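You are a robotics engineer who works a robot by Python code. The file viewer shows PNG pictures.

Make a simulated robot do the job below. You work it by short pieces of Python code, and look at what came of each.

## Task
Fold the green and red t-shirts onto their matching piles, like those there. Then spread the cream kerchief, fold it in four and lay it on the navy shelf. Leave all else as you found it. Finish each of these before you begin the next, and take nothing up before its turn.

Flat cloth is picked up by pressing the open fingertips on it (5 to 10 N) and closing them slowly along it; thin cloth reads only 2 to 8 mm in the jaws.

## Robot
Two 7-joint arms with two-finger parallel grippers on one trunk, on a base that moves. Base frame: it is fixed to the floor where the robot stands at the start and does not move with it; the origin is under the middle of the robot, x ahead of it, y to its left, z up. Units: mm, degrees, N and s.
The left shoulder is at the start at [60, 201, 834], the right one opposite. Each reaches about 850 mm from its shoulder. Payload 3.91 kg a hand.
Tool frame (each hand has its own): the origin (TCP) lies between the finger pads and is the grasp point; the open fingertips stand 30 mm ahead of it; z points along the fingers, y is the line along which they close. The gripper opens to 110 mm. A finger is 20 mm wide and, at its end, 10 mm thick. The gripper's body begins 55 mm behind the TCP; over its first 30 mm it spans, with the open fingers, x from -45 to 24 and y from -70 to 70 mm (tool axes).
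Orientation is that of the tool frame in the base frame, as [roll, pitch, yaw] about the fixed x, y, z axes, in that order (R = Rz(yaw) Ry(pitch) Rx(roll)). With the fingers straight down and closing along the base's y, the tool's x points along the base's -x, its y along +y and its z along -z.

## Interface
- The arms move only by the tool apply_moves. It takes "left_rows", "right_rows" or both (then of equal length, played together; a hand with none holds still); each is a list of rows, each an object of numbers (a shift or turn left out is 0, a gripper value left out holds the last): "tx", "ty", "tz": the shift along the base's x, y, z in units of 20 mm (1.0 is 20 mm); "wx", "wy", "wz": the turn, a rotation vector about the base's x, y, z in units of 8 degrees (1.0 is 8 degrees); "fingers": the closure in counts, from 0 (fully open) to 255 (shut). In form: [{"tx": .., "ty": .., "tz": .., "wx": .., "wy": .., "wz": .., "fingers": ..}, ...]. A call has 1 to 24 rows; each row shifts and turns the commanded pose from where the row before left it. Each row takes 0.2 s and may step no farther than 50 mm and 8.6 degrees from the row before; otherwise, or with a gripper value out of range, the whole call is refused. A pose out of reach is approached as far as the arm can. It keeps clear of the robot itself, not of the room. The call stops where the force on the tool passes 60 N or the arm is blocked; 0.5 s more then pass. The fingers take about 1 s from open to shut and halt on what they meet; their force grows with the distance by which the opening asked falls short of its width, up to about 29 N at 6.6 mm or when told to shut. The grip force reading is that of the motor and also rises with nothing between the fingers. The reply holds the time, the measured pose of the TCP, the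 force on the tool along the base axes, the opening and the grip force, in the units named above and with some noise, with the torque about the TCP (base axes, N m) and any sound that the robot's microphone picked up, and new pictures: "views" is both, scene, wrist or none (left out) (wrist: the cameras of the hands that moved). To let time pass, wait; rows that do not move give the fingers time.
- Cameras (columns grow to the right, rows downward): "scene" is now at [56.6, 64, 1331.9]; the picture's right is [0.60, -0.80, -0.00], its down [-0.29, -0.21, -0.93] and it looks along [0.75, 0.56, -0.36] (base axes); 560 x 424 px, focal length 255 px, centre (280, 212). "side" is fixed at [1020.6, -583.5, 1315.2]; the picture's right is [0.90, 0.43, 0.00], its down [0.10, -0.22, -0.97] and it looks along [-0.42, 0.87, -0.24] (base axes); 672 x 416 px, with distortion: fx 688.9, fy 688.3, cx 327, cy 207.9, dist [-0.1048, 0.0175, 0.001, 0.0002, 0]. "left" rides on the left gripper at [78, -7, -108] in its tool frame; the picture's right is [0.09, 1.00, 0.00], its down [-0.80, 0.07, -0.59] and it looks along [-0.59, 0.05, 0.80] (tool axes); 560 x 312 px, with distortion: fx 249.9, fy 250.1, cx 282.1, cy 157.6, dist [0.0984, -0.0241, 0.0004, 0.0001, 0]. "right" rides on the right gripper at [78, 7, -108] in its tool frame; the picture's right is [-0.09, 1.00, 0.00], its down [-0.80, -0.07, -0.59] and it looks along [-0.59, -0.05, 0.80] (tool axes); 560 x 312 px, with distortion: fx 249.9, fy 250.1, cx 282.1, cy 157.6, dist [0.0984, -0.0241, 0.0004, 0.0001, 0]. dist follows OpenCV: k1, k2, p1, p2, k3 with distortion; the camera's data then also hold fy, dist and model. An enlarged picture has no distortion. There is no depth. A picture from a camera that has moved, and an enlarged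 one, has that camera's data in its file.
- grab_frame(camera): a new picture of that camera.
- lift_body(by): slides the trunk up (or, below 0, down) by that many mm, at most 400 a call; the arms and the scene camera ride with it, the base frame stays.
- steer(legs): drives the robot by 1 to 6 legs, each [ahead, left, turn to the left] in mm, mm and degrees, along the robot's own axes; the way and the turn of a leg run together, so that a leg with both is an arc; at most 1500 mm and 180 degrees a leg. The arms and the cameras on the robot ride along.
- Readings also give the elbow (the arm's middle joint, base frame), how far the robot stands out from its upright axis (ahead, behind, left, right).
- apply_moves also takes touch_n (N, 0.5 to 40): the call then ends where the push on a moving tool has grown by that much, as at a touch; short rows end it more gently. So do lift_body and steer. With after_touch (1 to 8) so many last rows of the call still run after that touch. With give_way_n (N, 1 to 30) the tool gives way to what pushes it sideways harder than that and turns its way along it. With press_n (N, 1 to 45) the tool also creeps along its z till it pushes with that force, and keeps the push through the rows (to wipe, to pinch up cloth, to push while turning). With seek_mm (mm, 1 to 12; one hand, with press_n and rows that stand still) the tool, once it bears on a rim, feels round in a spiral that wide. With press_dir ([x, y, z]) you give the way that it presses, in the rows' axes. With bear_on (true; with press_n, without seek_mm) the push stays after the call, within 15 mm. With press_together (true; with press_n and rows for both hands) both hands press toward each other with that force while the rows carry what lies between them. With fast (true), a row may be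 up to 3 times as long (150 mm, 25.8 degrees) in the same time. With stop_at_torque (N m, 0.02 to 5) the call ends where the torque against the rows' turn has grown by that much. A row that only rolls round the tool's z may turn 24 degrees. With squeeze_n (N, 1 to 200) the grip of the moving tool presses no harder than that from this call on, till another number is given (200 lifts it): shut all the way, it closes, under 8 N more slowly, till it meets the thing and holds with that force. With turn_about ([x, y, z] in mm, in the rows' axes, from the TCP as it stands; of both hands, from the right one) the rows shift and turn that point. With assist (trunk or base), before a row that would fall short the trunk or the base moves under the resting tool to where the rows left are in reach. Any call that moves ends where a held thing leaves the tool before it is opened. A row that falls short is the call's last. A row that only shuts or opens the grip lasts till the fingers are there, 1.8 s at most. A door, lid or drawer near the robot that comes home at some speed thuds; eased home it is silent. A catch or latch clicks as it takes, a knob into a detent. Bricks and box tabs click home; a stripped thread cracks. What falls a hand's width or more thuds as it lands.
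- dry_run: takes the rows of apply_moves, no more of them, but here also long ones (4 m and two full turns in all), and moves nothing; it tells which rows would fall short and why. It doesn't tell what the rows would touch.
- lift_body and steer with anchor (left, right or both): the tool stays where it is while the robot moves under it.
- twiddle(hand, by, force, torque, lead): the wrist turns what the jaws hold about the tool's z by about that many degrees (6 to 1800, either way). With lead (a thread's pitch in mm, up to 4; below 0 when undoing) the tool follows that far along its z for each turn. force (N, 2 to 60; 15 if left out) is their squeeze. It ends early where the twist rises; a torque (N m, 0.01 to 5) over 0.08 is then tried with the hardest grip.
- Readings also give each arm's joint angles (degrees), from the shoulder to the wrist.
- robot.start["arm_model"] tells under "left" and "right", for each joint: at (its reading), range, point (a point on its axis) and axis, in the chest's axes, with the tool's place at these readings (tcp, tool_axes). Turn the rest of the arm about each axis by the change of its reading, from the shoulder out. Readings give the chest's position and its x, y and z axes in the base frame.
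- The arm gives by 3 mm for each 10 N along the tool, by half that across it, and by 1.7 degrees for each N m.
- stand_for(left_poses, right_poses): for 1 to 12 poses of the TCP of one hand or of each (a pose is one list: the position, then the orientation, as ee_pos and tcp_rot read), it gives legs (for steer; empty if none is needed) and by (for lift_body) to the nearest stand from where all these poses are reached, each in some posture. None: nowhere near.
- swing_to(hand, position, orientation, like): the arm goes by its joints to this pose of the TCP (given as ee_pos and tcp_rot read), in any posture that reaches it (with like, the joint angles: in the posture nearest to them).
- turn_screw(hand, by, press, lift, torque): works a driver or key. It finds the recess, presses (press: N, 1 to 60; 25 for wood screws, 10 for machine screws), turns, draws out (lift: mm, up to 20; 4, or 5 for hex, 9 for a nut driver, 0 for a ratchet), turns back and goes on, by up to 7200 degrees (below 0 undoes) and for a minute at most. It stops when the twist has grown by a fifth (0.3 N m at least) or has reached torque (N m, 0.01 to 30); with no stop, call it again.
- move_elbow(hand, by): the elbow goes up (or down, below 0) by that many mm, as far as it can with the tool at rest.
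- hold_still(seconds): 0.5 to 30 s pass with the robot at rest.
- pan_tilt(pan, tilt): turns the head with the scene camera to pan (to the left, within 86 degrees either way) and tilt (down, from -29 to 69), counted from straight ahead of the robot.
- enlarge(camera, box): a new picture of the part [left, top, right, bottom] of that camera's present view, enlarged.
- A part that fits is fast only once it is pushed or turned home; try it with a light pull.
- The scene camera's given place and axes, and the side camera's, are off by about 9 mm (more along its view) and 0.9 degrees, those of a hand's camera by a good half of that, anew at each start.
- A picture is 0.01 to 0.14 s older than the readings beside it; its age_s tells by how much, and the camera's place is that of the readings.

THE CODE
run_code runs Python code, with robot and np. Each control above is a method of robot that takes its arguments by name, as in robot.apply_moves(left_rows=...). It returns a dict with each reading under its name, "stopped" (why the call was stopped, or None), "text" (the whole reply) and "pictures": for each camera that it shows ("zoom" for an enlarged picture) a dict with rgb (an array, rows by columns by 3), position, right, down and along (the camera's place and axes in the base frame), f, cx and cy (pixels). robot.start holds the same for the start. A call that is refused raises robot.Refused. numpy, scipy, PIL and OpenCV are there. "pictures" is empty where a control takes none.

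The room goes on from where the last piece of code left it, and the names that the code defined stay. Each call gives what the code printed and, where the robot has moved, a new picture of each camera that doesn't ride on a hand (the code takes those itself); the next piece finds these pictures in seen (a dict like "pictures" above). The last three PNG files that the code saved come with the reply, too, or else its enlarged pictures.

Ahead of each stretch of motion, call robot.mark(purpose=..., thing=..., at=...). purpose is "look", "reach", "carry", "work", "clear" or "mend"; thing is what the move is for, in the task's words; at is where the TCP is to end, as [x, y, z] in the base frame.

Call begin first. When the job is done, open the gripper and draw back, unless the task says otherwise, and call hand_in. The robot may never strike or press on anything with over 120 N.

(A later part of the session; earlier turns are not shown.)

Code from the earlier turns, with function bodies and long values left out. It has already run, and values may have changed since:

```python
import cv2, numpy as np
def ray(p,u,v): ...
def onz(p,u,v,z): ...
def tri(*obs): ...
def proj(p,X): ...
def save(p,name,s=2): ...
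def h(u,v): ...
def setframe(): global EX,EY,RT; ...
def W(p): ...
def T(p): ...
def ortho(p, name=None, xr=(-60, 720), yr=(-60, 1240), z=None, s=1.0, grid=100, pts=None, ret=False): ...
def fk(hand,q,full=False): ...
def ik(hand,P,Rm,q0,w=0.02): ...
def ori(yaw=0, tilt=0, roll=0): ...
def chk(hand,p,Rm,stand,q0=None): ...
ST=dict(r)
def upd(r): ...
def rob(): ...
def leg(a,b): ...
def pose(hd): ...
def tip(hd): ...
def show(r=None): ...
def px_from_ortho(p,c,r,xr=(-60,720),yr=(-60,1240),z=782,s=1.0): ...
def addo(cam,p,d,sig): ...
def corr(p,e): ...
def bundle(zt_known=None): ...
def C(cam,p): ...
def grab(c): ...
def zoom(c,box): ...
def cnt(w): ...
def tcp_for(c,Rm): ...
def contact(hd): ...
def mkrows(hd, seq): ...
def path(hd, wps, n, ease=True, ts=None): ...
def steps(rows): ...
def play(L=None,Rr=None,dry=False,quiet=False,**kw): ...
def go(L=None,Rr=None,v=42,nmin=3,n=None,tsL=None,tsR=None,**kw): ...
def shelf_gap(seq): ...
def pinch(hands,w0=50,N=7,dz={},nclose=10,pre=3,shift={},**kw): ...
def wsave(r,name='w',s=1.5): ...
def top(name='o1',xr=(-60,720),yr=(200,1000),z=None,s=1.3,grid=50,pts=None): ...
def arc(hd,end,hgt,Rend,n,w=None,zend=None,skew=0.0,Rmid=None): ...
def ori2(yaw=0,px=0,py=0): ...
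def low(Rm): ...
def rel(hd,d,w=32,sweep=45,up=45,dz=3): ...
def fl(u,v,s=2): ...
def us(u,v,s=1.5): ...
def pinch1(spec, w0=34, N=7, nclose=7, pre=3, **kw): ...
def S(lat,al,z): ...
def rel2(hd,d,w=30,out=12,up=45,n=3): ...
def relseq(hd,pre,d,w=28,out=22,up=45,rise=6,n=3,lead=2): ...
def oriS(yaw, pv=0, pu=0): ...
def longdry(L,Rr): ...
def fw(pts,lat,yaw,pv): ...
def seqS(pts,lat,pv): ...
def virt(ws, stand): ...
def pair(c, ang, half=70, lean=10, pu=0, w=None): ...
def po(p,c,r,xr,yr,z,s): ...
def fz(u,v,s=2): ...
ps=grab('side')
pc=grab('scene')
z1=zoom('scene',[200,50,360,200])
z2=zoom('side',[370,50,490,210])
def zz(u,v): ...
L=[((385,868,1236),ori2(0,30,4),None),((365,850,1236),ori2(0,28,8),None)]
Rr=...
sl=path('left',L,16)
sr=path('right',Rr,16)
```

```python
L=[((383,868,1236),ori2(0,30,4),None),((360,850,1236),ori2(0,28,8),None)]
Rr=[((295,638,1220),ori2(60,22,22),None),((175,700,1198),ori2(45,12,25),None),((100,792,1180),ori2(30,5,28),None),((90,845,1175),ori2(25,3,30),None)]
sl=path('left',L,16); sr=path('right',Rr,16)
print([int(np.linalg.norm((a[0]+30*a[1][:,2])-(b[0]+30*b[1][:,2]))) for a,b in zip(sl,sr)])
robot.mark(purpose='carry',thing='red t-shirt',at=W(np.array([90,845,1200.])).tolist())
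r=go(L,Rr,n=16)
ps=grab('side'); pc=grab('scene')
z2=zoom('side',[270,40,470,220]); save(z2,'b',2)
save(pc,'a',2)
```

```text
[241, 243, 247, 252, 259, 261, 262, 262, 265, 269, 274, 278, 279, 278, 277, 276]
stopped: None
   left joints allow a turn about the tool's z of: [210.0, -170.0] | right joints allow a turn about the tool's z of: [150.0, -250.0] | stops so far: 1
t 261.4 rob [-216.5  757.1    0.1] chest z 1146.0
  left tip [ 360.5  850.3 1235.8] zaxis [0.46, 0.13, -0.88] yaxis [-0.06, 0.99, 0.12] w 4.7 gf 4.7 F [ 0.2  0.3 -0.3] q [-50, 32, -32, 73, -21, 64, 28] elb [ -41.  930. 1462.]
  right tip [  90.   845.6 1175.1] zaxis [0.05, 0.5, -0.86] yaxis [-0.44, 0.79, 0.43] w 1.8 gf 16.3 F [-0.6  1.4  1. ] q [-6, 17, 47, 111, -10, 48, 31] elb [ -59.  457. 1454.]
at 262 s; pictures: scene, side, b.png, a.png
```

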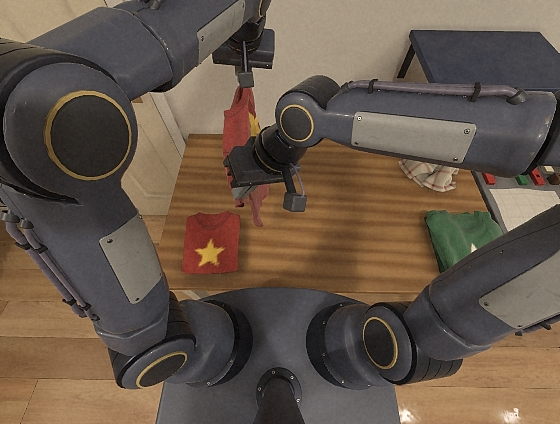

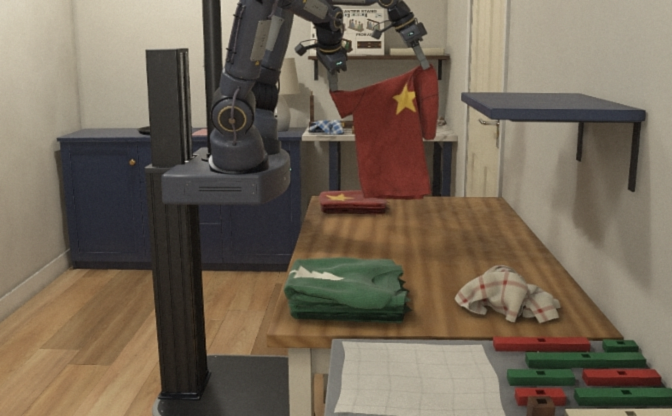

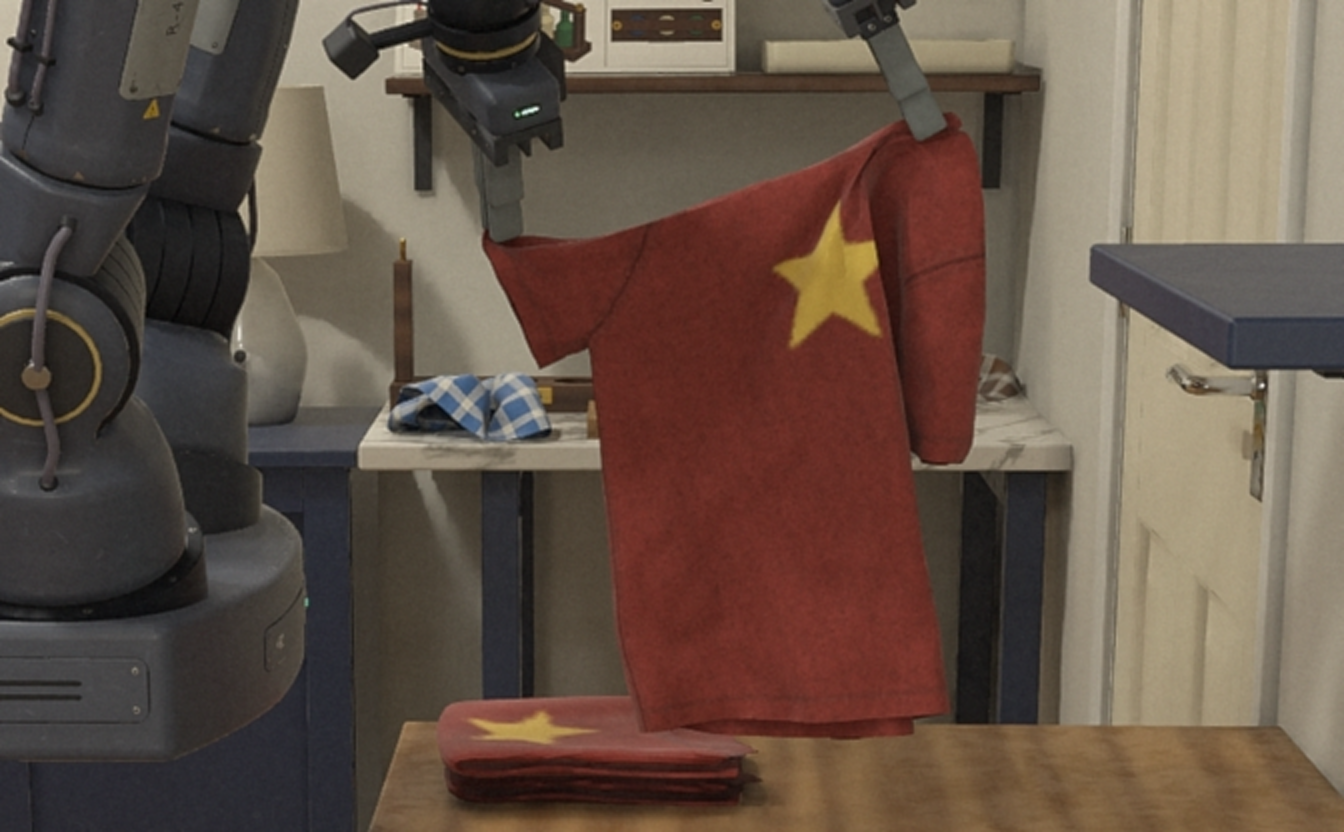

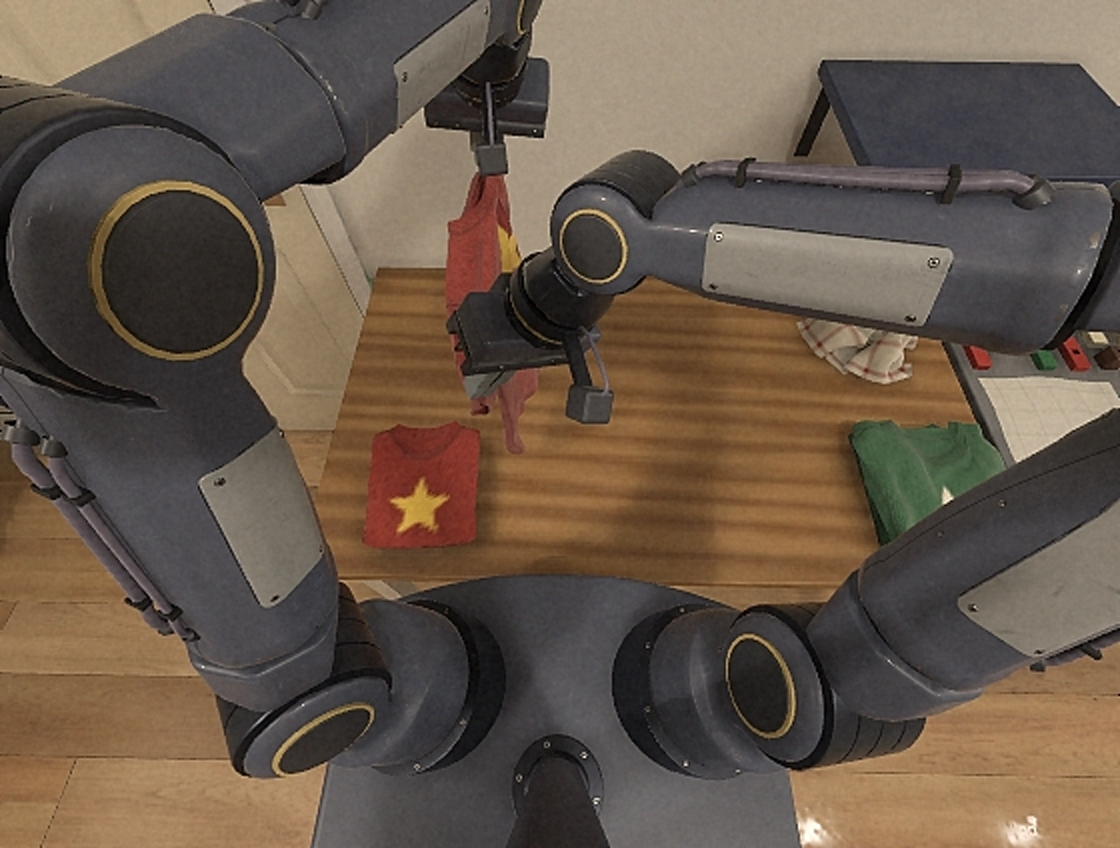

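```python
from scipy.spatial.transform import Rotation as Rot, Slerp
def lerpR(R0,R1,t): return Slerp([0,1],Rot.from_matrix([R0,R1]))([min(max(t,0),1)]).as_matrix()[0]
def tipseq(pts,Rs,ws=None):
    return [(tcp_for(np.array(p,float),R),R,None if ws is None else ws[i]) for i,(p,R) in enumerate(zip(pts,Rs))]
RL0=pose('left')[1]; RR0=pose('right')[1]
RL1=ori2(0,25,-14); RR1=ori2(15,0,28)
zs=[1224,1202,1178,1156]+list(np.linspace(1134,850,13))+[832,814,803,798]
ys=[854,860,862,852]+list(np.linspace(830,520,13))+[498,477,463,457]
PL=[(360,y,z) for y,z in zip(ys,zs)]
PR=[]
for y,z in zip(ys,zs):
    zr=z-61
    yr=y if zr>800 else None
    PR.append([88,y,zr])
PR=np.array(PR); k=np.argmax(PR[:,2]<805)
PR[k:]=[[87,PR[k,1]+4,800],[86,PR[k,1]-8,795]]+[[86,PR[k,1]-12,794]]*(len(PR)-k-2)
n=len(zs)
SL=tipseq(PL,[lerpR(RL0,RL1,(i+1)/n) for i in range(n)])
SR=tipseq(PR,[lerpR(RR0,RR1,(i+1)/n) for i in range(n)])
print(np.c_[np.array(PL),PR,np.linalg.norm(np.array(PL)-PR,axis=1)].round())
print(play(SL,SR,dry=True))
```

```text
[[ 360.  854. 1224.   88.  854. 1163.  279.]
 [ 360.  860. 1202.   88.  860. 1141.  279.]
 [ 360.  862. 1178.   88.  862. 1117.  279.]
 [ 360.  852. 1156.   88.  852. 1095.  279.]
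 [ 360.  830. 1134.   88.  830. 1073.  279.]
 [ 360.  804. 1110.   88.  804. 1049.  279.]
 [ 360.  778. 1087.   88.  778. 1026.  279.]
 [ 360.  752. 1063.   88.  752. 1002.  279.]
 [ 360.  727. 1039.   88.  727.  978.  279.]
 [ 360.  701. 1016.   88.  701.  955.  279.]
 [ 360.  675.  992.   88.  675.  931.  279.]
 [ 360.  649.  968.   88.  649.  907.  279.]
 [ 360.  623.  945.   88.  623.  884.  279.]
 [ 360.  598.  921.   88.  598.  860.  279.]
 [ 360.  572.  897.   88.  572.  836.  279.]
 [ 360.  546.  874.   88.  546.  813.  279.]
 [ 360.  520.  850.   87.  524.  800.  278.]
 [ 360.  498.  832.   86.  512.  795.  277.]
 [ 360.  477.  814.   86.  508.  794.  276.]
 [ 360.  463.  803.   86.  508.  794.  278.]
 [ 360.  457.  798.   86.  508.  794.  279.]]
{'left_rows': [34.7, 1.0], 'right_rows': [35.0, 0.6]}
every row is in reach
every row is in reach
at 263 s; pictures: scene, side
```

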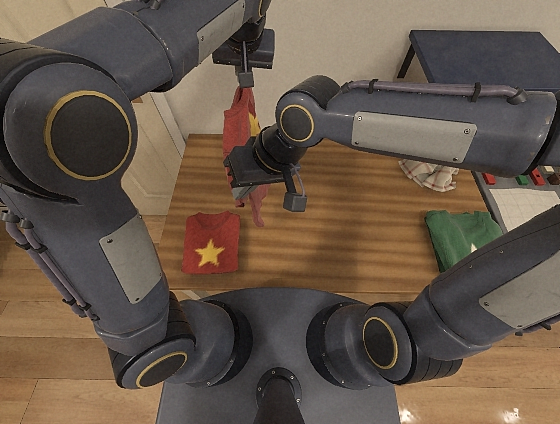

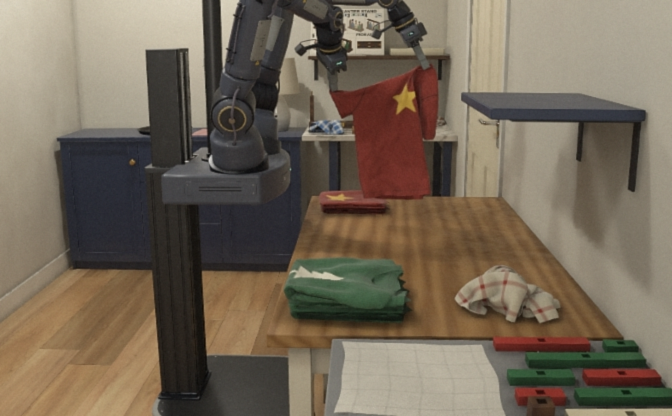

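```python
robot.mark(purpose='work',thing='red t-shirt',at=W(np.array([360,457,825.])).tolist())
r=play(SL,SR,views='wrist')
pc=grab('scene'); ps=grab('side')
save(pc,'a',2)
z2=zoom('side',[270,140,520,300]); save(z2,'b',2)
top('c',xr=(-20,660),yr=(340,960),s=1.5)
```

```text
stopped: None
   left joints allow a turn about the tool's z of: [240.0, -130.0] | right joints allow a turn about the tool's z of: [290.0, -180.0] | stops so far: 1
t 268.2 rob [-216.5  757.1    0.1] chest z 1145.9
  left tip [360.1 457.9 797.4] zaxis [0.41, -0.24, -0.88] yaxis [0.1, 0.97, -0.22] w 4.9 gf 4.1 F [-0.1  0.3  0.1] q [-47, 103, -18, 30, -8, 34, 51] elb [  68.  711. 1155.]
  right tip [ 85.8 508.5 794.2] zaxis [0.0, 0.47, -0.88] yaxis [-0.26, 0.85, 0.45] w 1.8 gf 17.0 F [-0.6  1.2  0.9] q [61, 51, 24, 121, -40, 20, -19] elb [ -25.  271. 1266.]
at 268 s; pictures: scene, side, a.png, b.png, c.png
```

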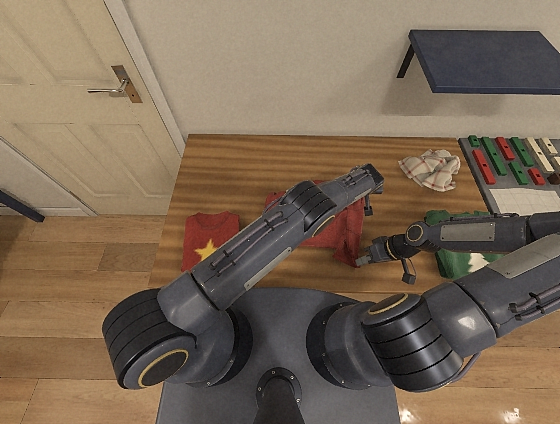

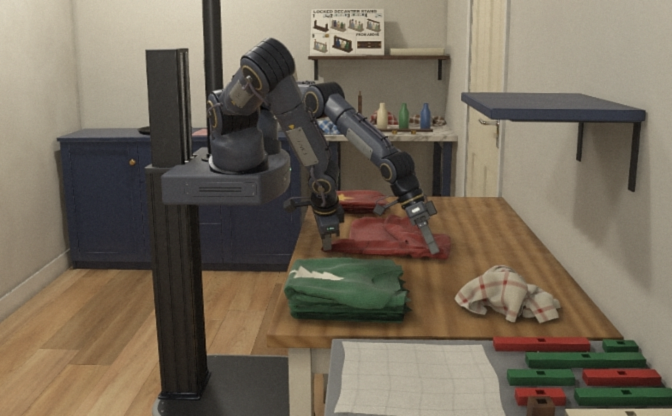

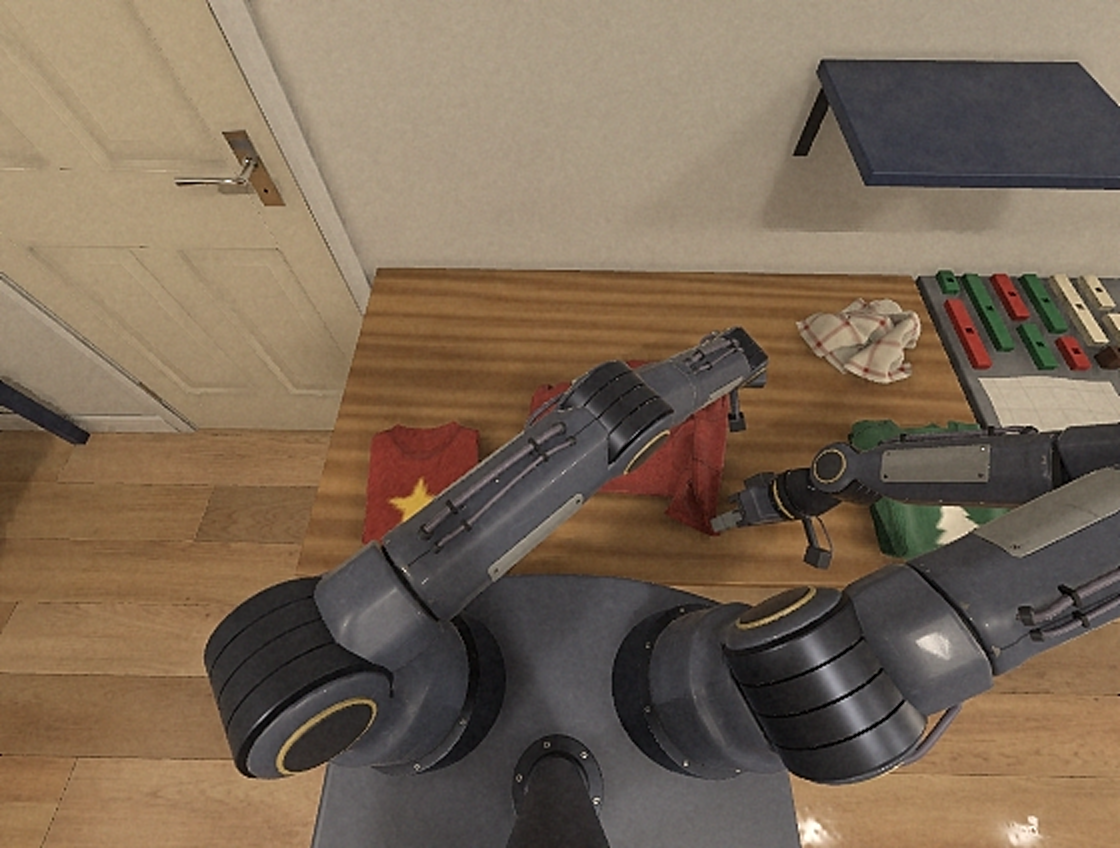

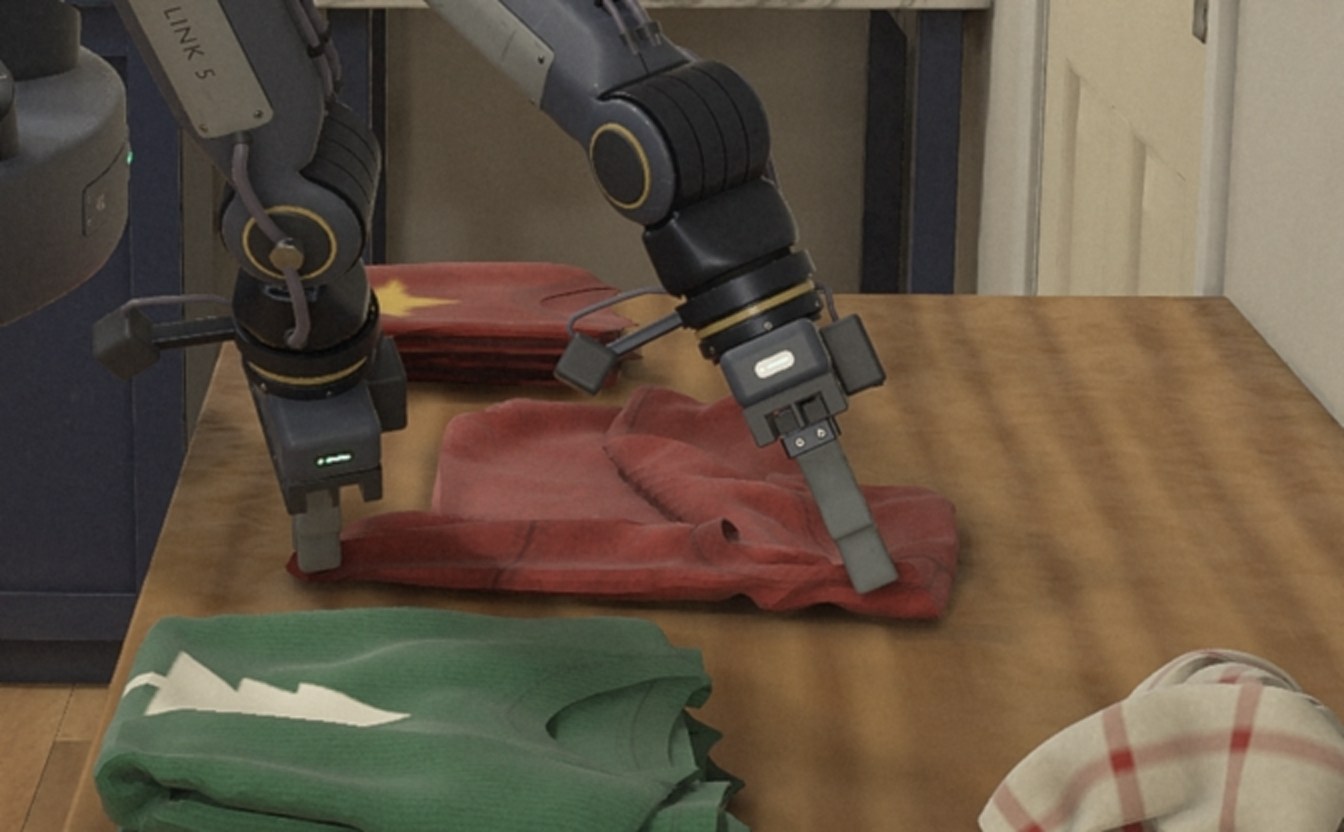

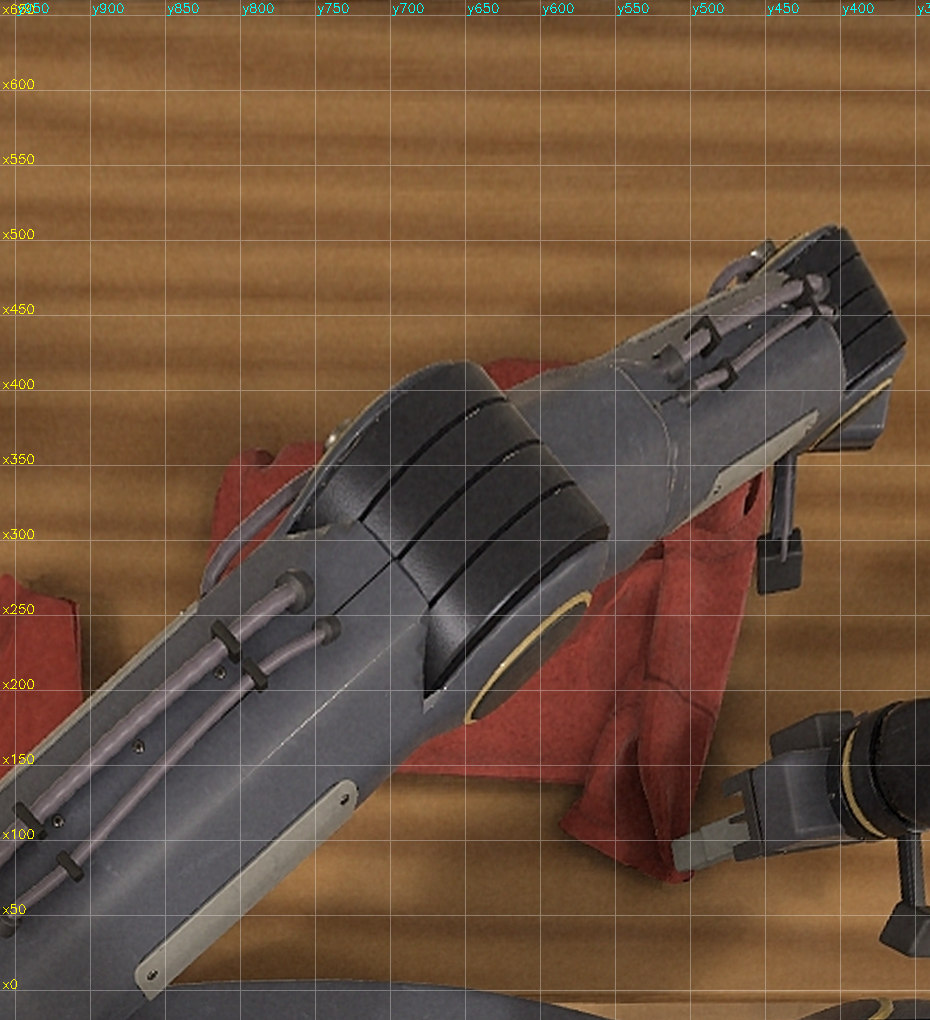

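```python
pl=grab('left'); pr=grab('right')
im=np.vstack([pl['rgb'][::-1,::-1],pr['rgb'][::-1,::-1]])
save(im,'c',2.2)
z3=zoom('scene',[300,170,400,280]); save(z3,'a',2)
```

```text
at 268 s; pictures: c.png, a.png
```

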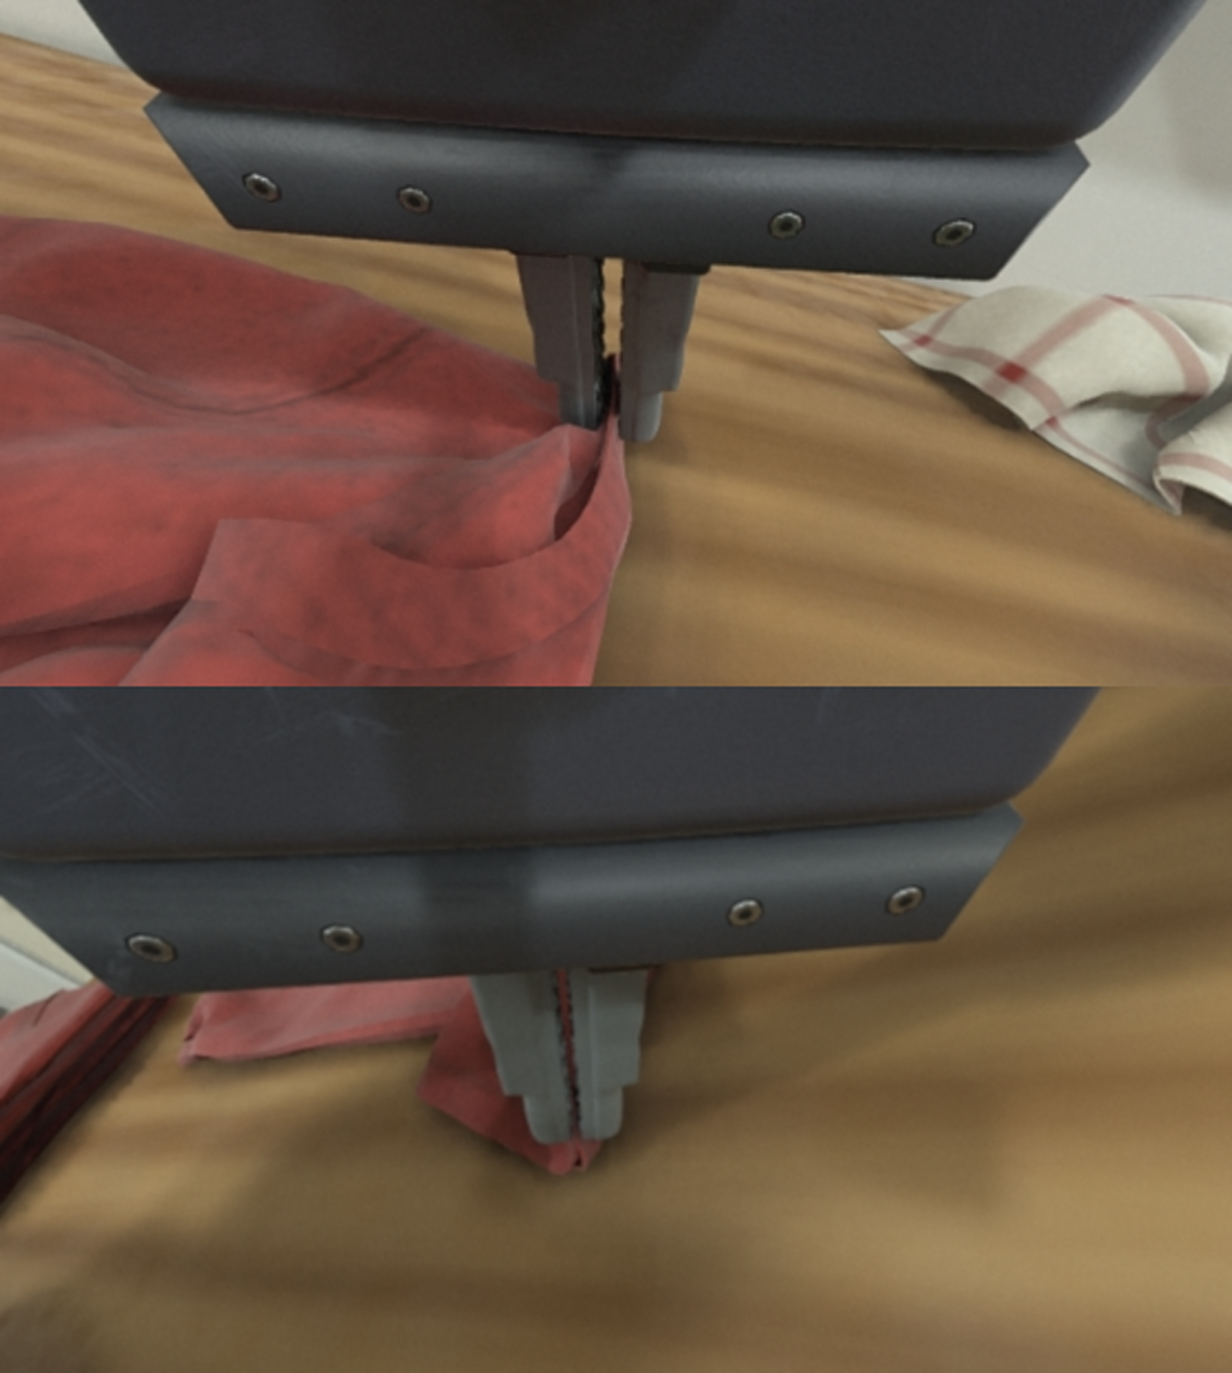

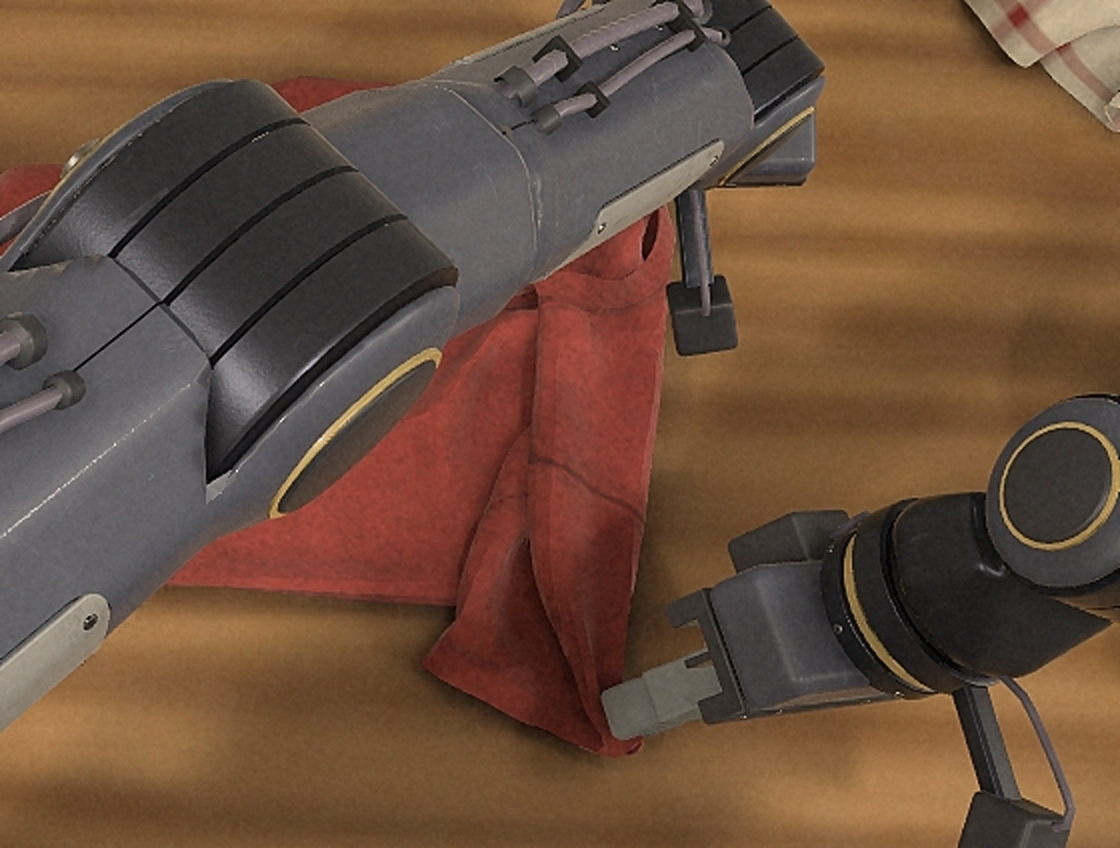

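```python
t0=tip('left'); R0=pose('left')[1]
pre=tipseq([t0,t0+[0,-2,2],t0+[0,-8,12]],[R0]*3,[16,26,32])
R1=ori2(70,18,-8)
pts=[t0+[2,-10,40],(368,465,868),(378,495,892),(388,530,905),(396,565,910),(402,590,908),(405,603,905),(406,608,903),(406,610,902)]
n=len(pts)
SL=pre+tipseq(pts,[lerpR(R0,R1,(i+1)/n) for i in range(n)],[32]*n)
t=play(SL,None,dry=True); print(t)
if 'every row' in t:
    robot.mark(purpose='reach',thing='red t-shirt far sleeve',at=W(np.array([406,610,930.])).tolist())
    r=play(SL,None,views='wrist')
    pl=grab('left'); save(pl['rgb'][::-1,::-1],'a',2.2)
    z2=zoom('side',[290,170,490,290]); save(z2,'b',2)
    top('c',xr=(-20,660),yr=(340,960),s=1.5)
```

```text
{'left_rows': [38.2, 7.9]}
every row is in reach
every row is in reach
stopped: None
   left joints allow a turn about the tool's z of: [320.0, -70.0] | stops so far: 1
t 271.5 rob [-216.5  757.1    0.1] chest z 1145.9
  left tip [405.3 610.  902.8] zaxis [0.63, 0.19, -0.75] yaxis [-0.75, 0.39, -0.53] w 32.0 gf 0.0 F [0.4 0.6 0.3] q [-63, 95, -53, 56, 5, 36, 122] elb [  -2.  672. 1224.]
  right tip [ 85.7 508.7 794.1] zaxis [0.0, 0.47, -0.88] yaxis [-0.26, 0.85, 0.45] w 1.8 gf 16.9 F [-0.4  1.6  1.1] q [61, 51, 24, 121, -40, 20, -19] elb [ -25.  271. 1266.]
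at 272 s; pictures: scene, side, a.png, b.png, c.png
```

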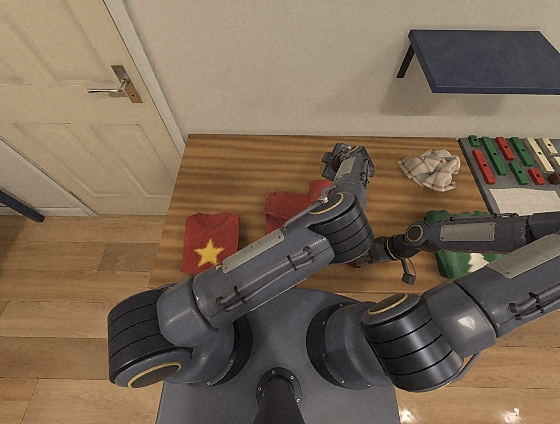

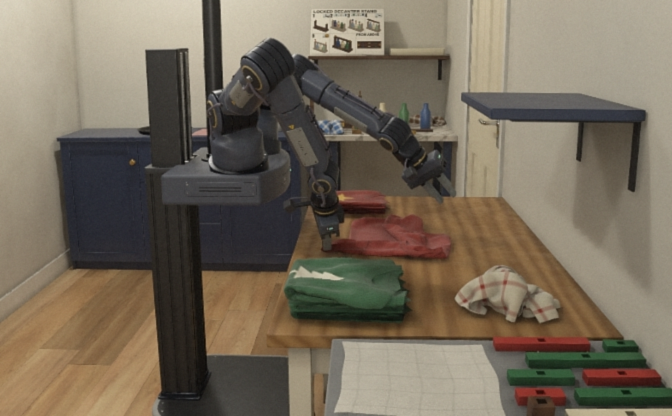

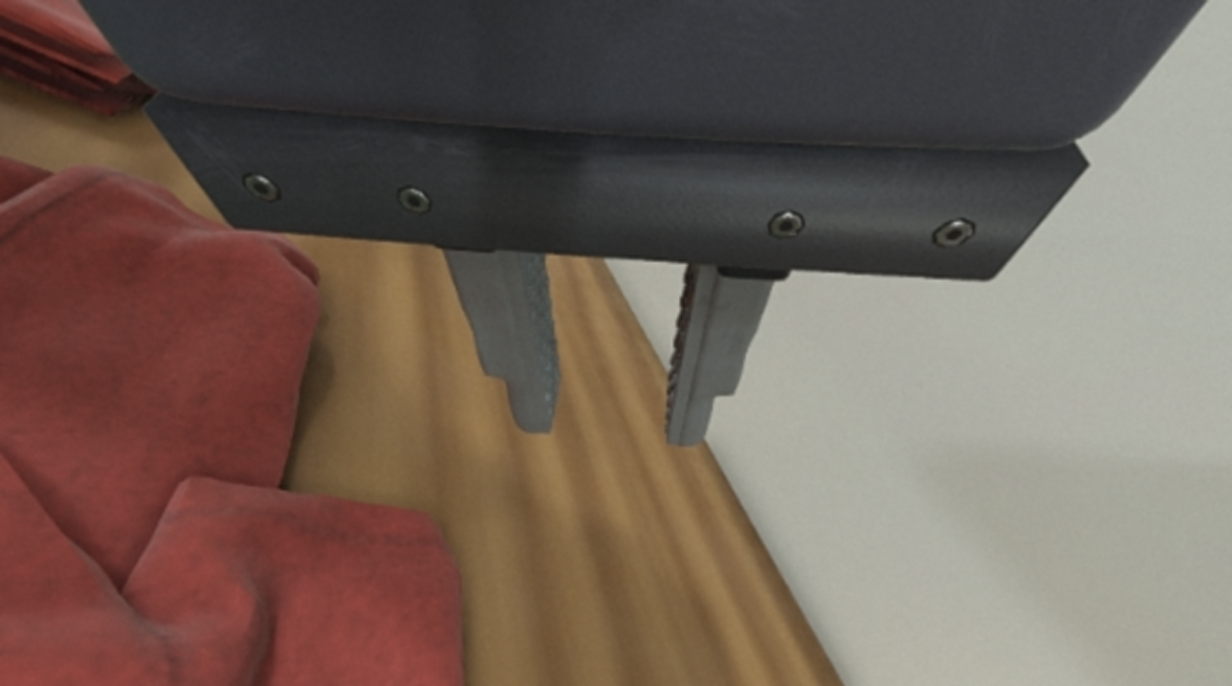

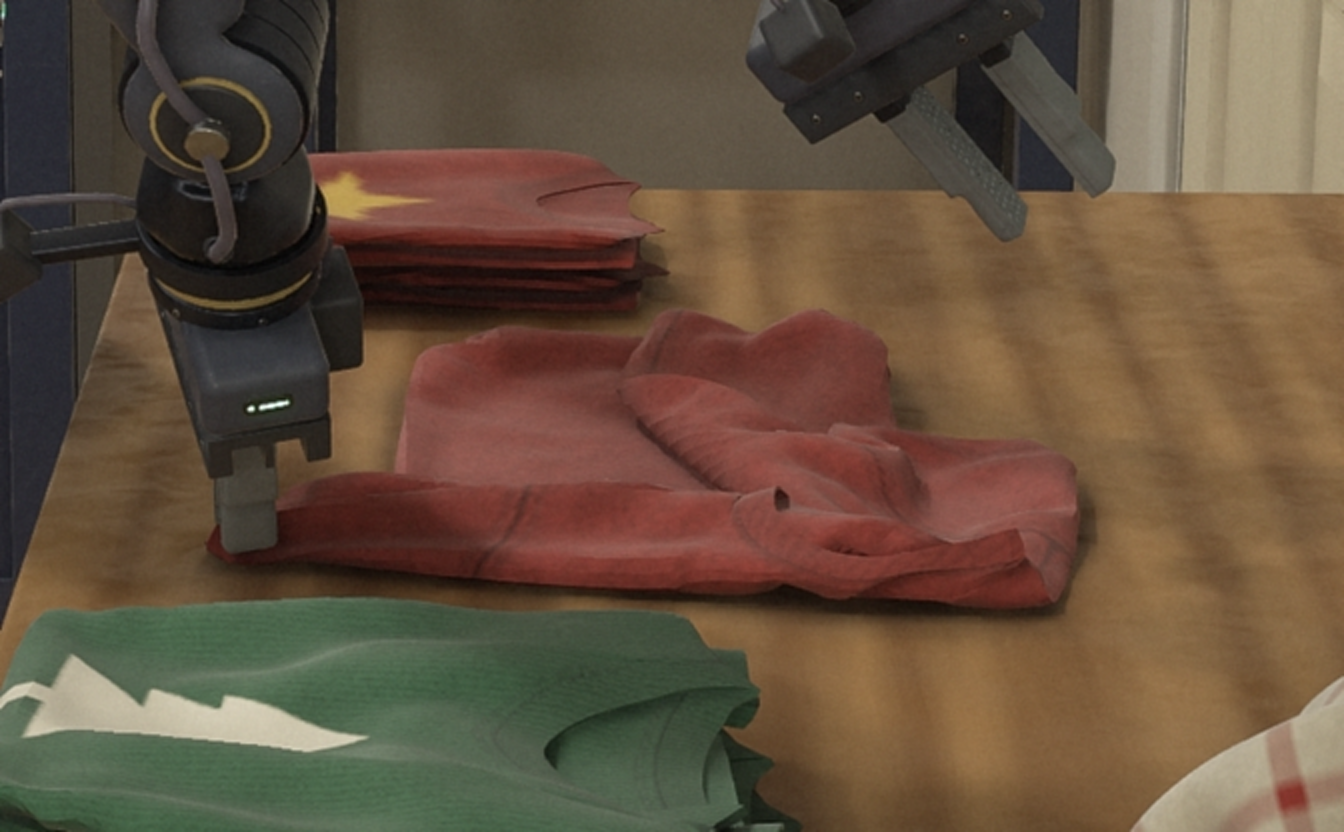

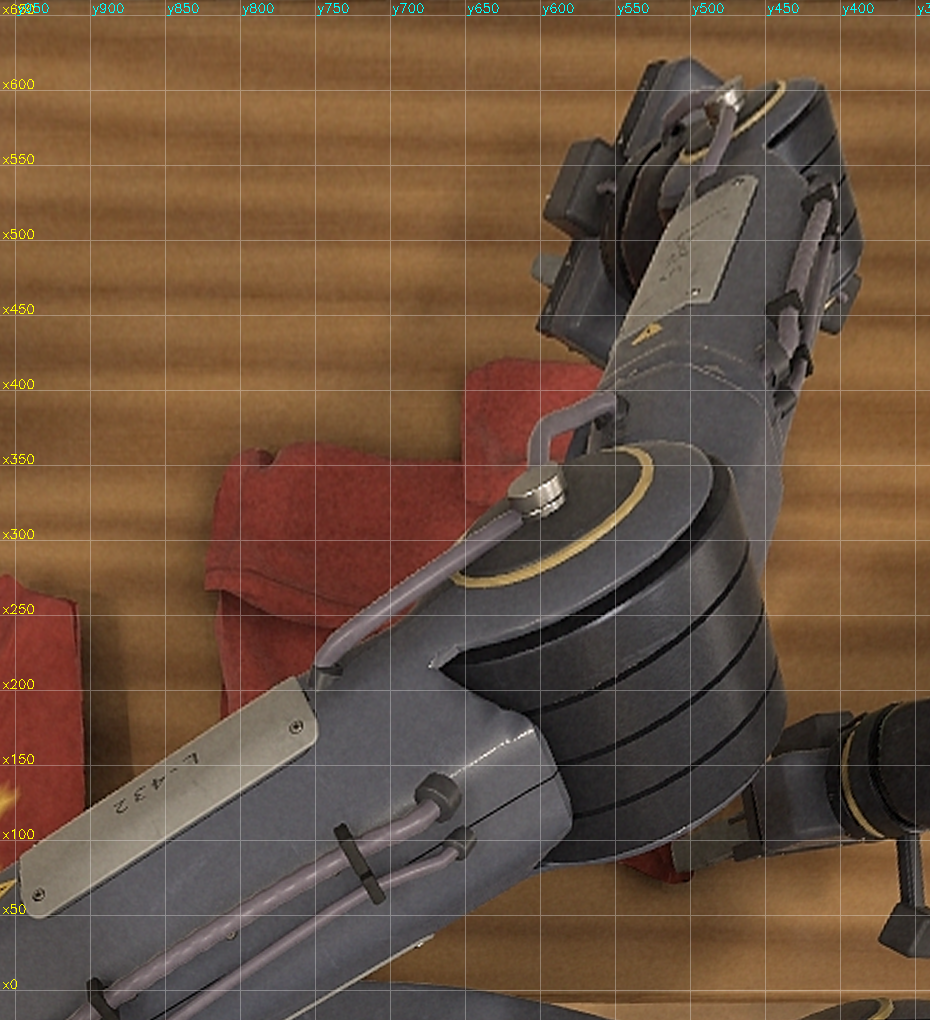

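```python
import types
def gl(code):
    s=set(code.co_names)
    for c in code.co_consts:
        if isinstance(c,types.CodeType): s|=gl(c)
    return s
used={}
for nm,f in list(globals().items()):
    if isinstance(f,types.FunctionType) and f.__code__.co_filename.startswith('code'):
        for g in gl(f.__code__):
            if g in globals() and not isinstance(globals()[g],(types.FunctionType,types.ModuleType)):
                used.setdefault(g,[]).append(nm)
for g,v in used.items(): print(g,type(globals()[g]).__name__,v)
```

```text
robot Robot ['grab', 'zoom', 'play', 'pinch', 'top', 'pinch1', 'longdry', 'f']
TH float64 ['setframe', 'rob']
EY ndarray ['setframe']
EX ndarray ['setframe']
RT ndarray ['setframe', 'W', 'T', 'pose', 'show', 'mkrows', 'pinch', 'pinch1']
O ndarray ['W', 'T']
ZT int ['ortho', 'top']
Rot type ['fk', 'ik', 'ori', 'pose', 'corr', 'mkrows', 'path', 'arc', 'ori2', 'oriS', 'virt', 'pair', 'lerpR']
AM dict ['fk', 'ik', 'chk']
x int ['ik', 'bundle']
R0 ndarray ['ori']
ST dict ['upd', 'rob', 'pose', 'show', 'fpts']
OBS list ['addo', 'bundle']
CAMS list ['bundle']
KN dict ['bundle']
CE dict ['C']
LOWK int ['low']
Slerp type ['path', 'arc', 'lerpR']
PchipInterpolator type ['path']
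SH ndarray ['shelf_gap']
SC ndarray ['S']
SU ndarray ['S', 'oriS']
SV ndarray ['S', 'oriS']
at 272 s; pictures: none, as the robot has not moved
```

```python
R0=np.diag([-1.,1.,-1.])
print(np.abs(ori2(0,25,-14)-RL1).max(), np.abs(ori2(15,0,28)-RR1).max())
pl=grab('left')
ortho(pl,'a',xr=(200,520),yr=(520,900),z=788,s=2.5,grid=50)
zs_=zoom('side',[330,205,470,270]); save(zs_,'b',2)
ortho(zs_,'c',xr=(50,520),yr=(380,900),z=788,s=2,grid=50)
```

```text
0.0 0.0
at 272 s; pictures: a.png, b.png, c.png
```

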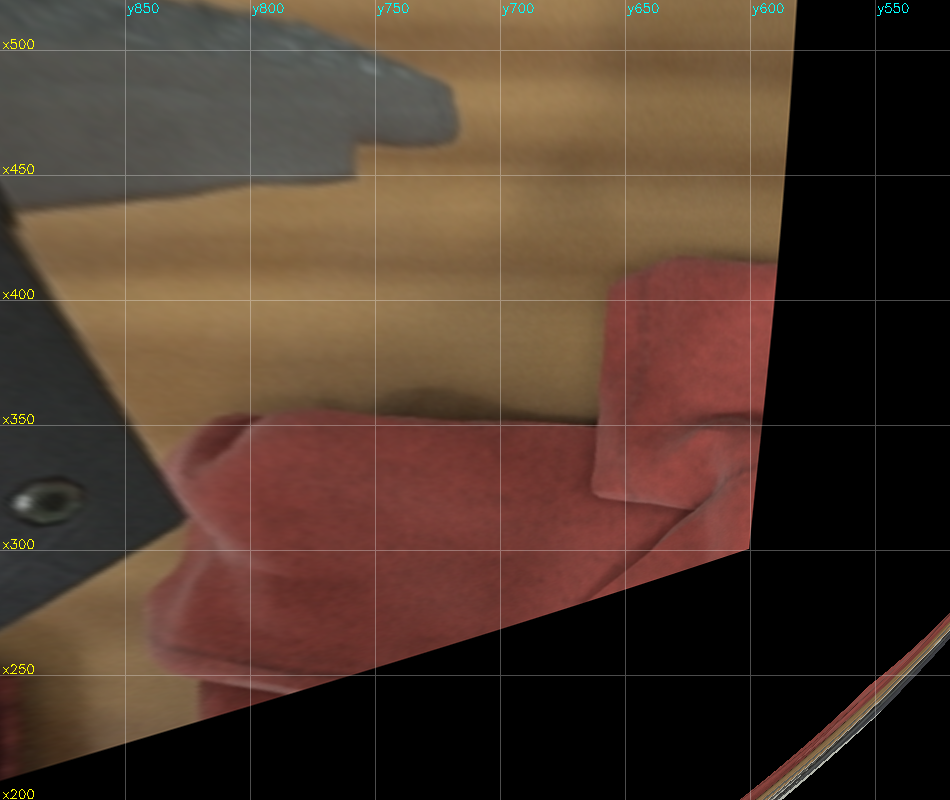

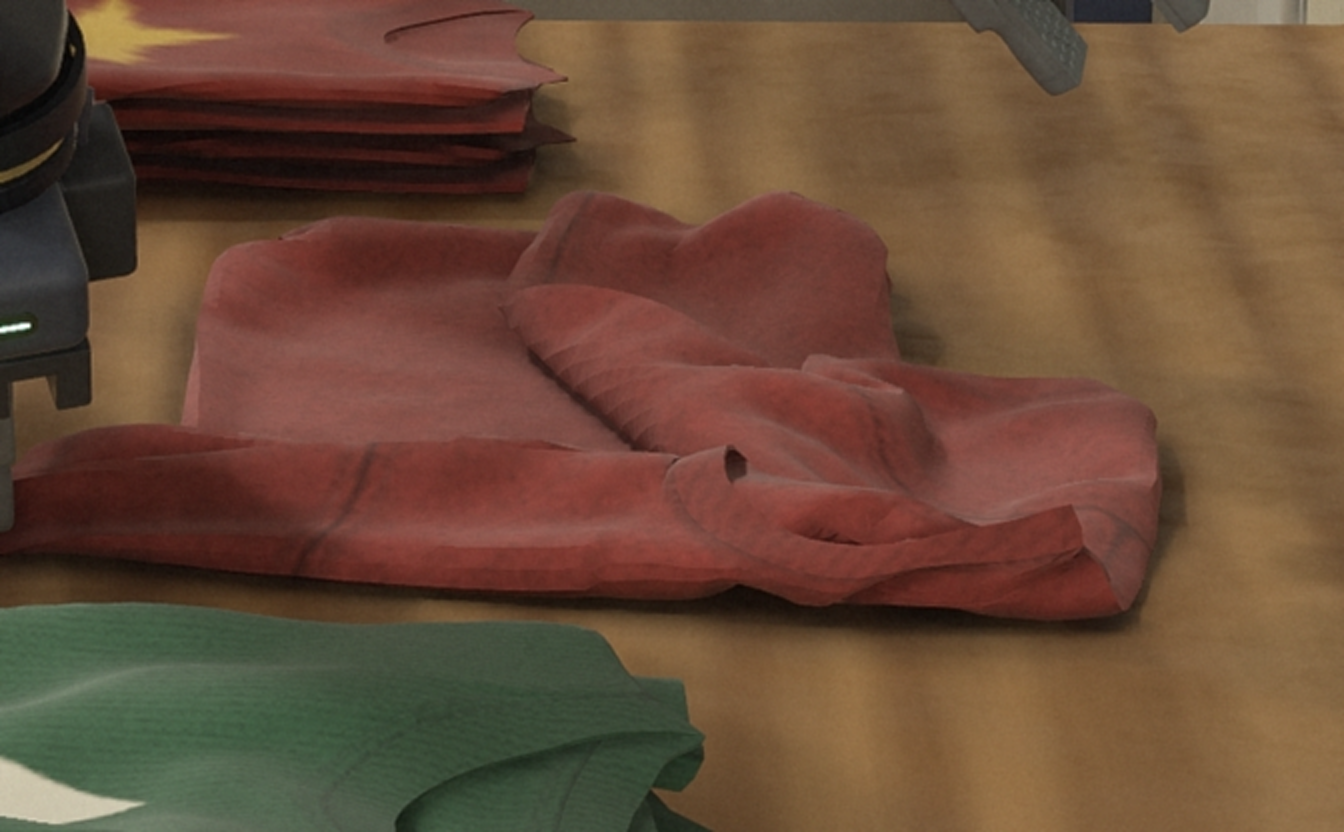

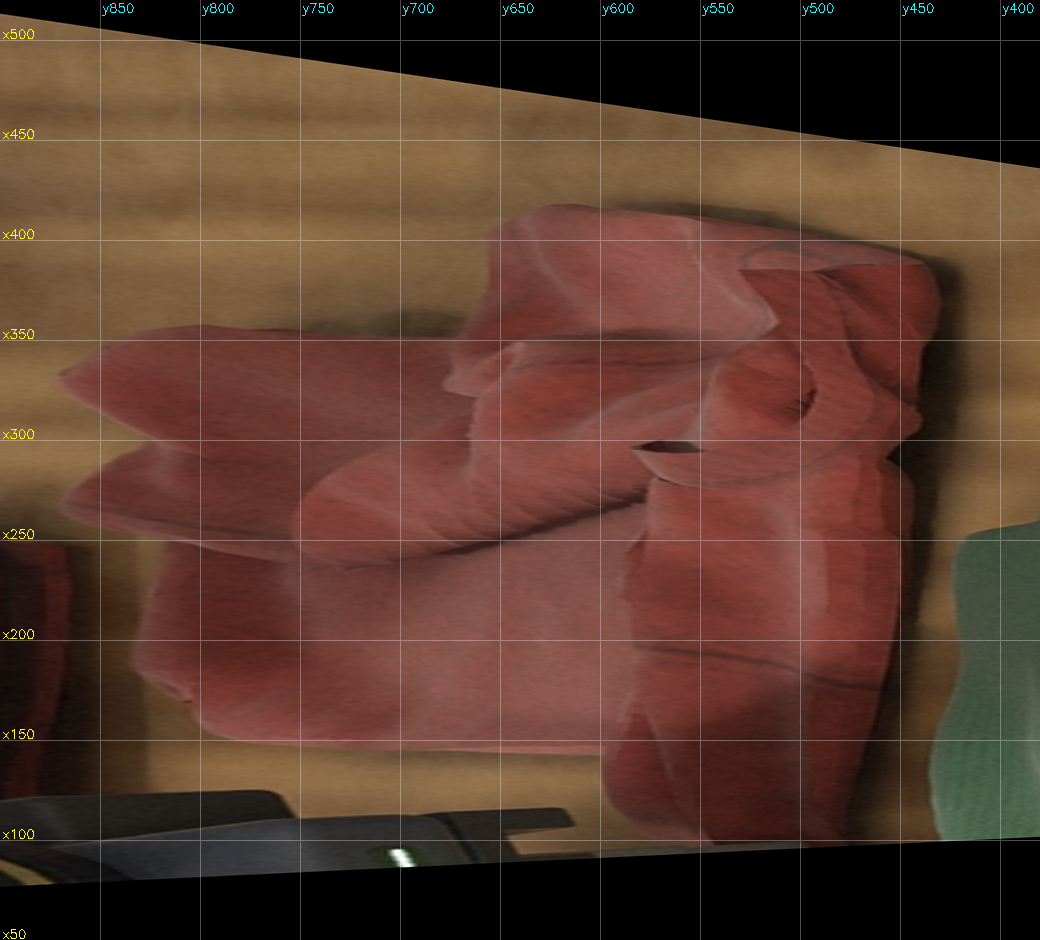

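```python
def TT(*obs):
    p,e=tri(*obs); return T(p).round(1),e
print('near seam top',TT((z3,530/2,460/2),(zs_,372/2,447/2)))
print('near collar base',TT((z3,537/2,305/2),(zs_,675/2,458/2)))
print('near seam fold edge',TT((z3,643/2,525/2),(zs_,298/2,572/2)))
print('sleeve crease',TT((z3,527/2,538/2),(zs_,250/2,440/2)))
pc=grab('scene')
print('far sleeve tip',TT((pl,*fl(435,515,2.2)),(zs_,1100/2,380/2)))
print('far sleeve low corner',TT((pl,*fl(188,478,2.2)),(zs_,808/2,356/2)))
print('hem far',TT((pl,*fl(95,168,2.2)),(zs_,590/2,193/2)))
ortho(z3,'c',xr=(50,370),yr=(420,680),z=805,s=3.5,grid=25)
```

```text
near seam top (array([197. , 535.9, 800.8]), [0.8, 0.8])
near collar base (array([277.4, 524.1, 801.5]), [0.6, 0.6])
near seam fold edge (array([176.3, 483.5, 781.2]), [0.2, 0.2])
sleeve crease (array([161.9, 541.2, 800.1]), [1.1, 1.1])
far sleeve tip (array([408.1, 655.4, 787.8]), [0.8, 0.8])
far sleeve low corner (array([323.1, 658.7, 792.8]), [0.4, 0.4])
hem far (array([263.9, 805.6, 804.7]), [2.4, 2.4])
at 272 s; pictures: c.png
```

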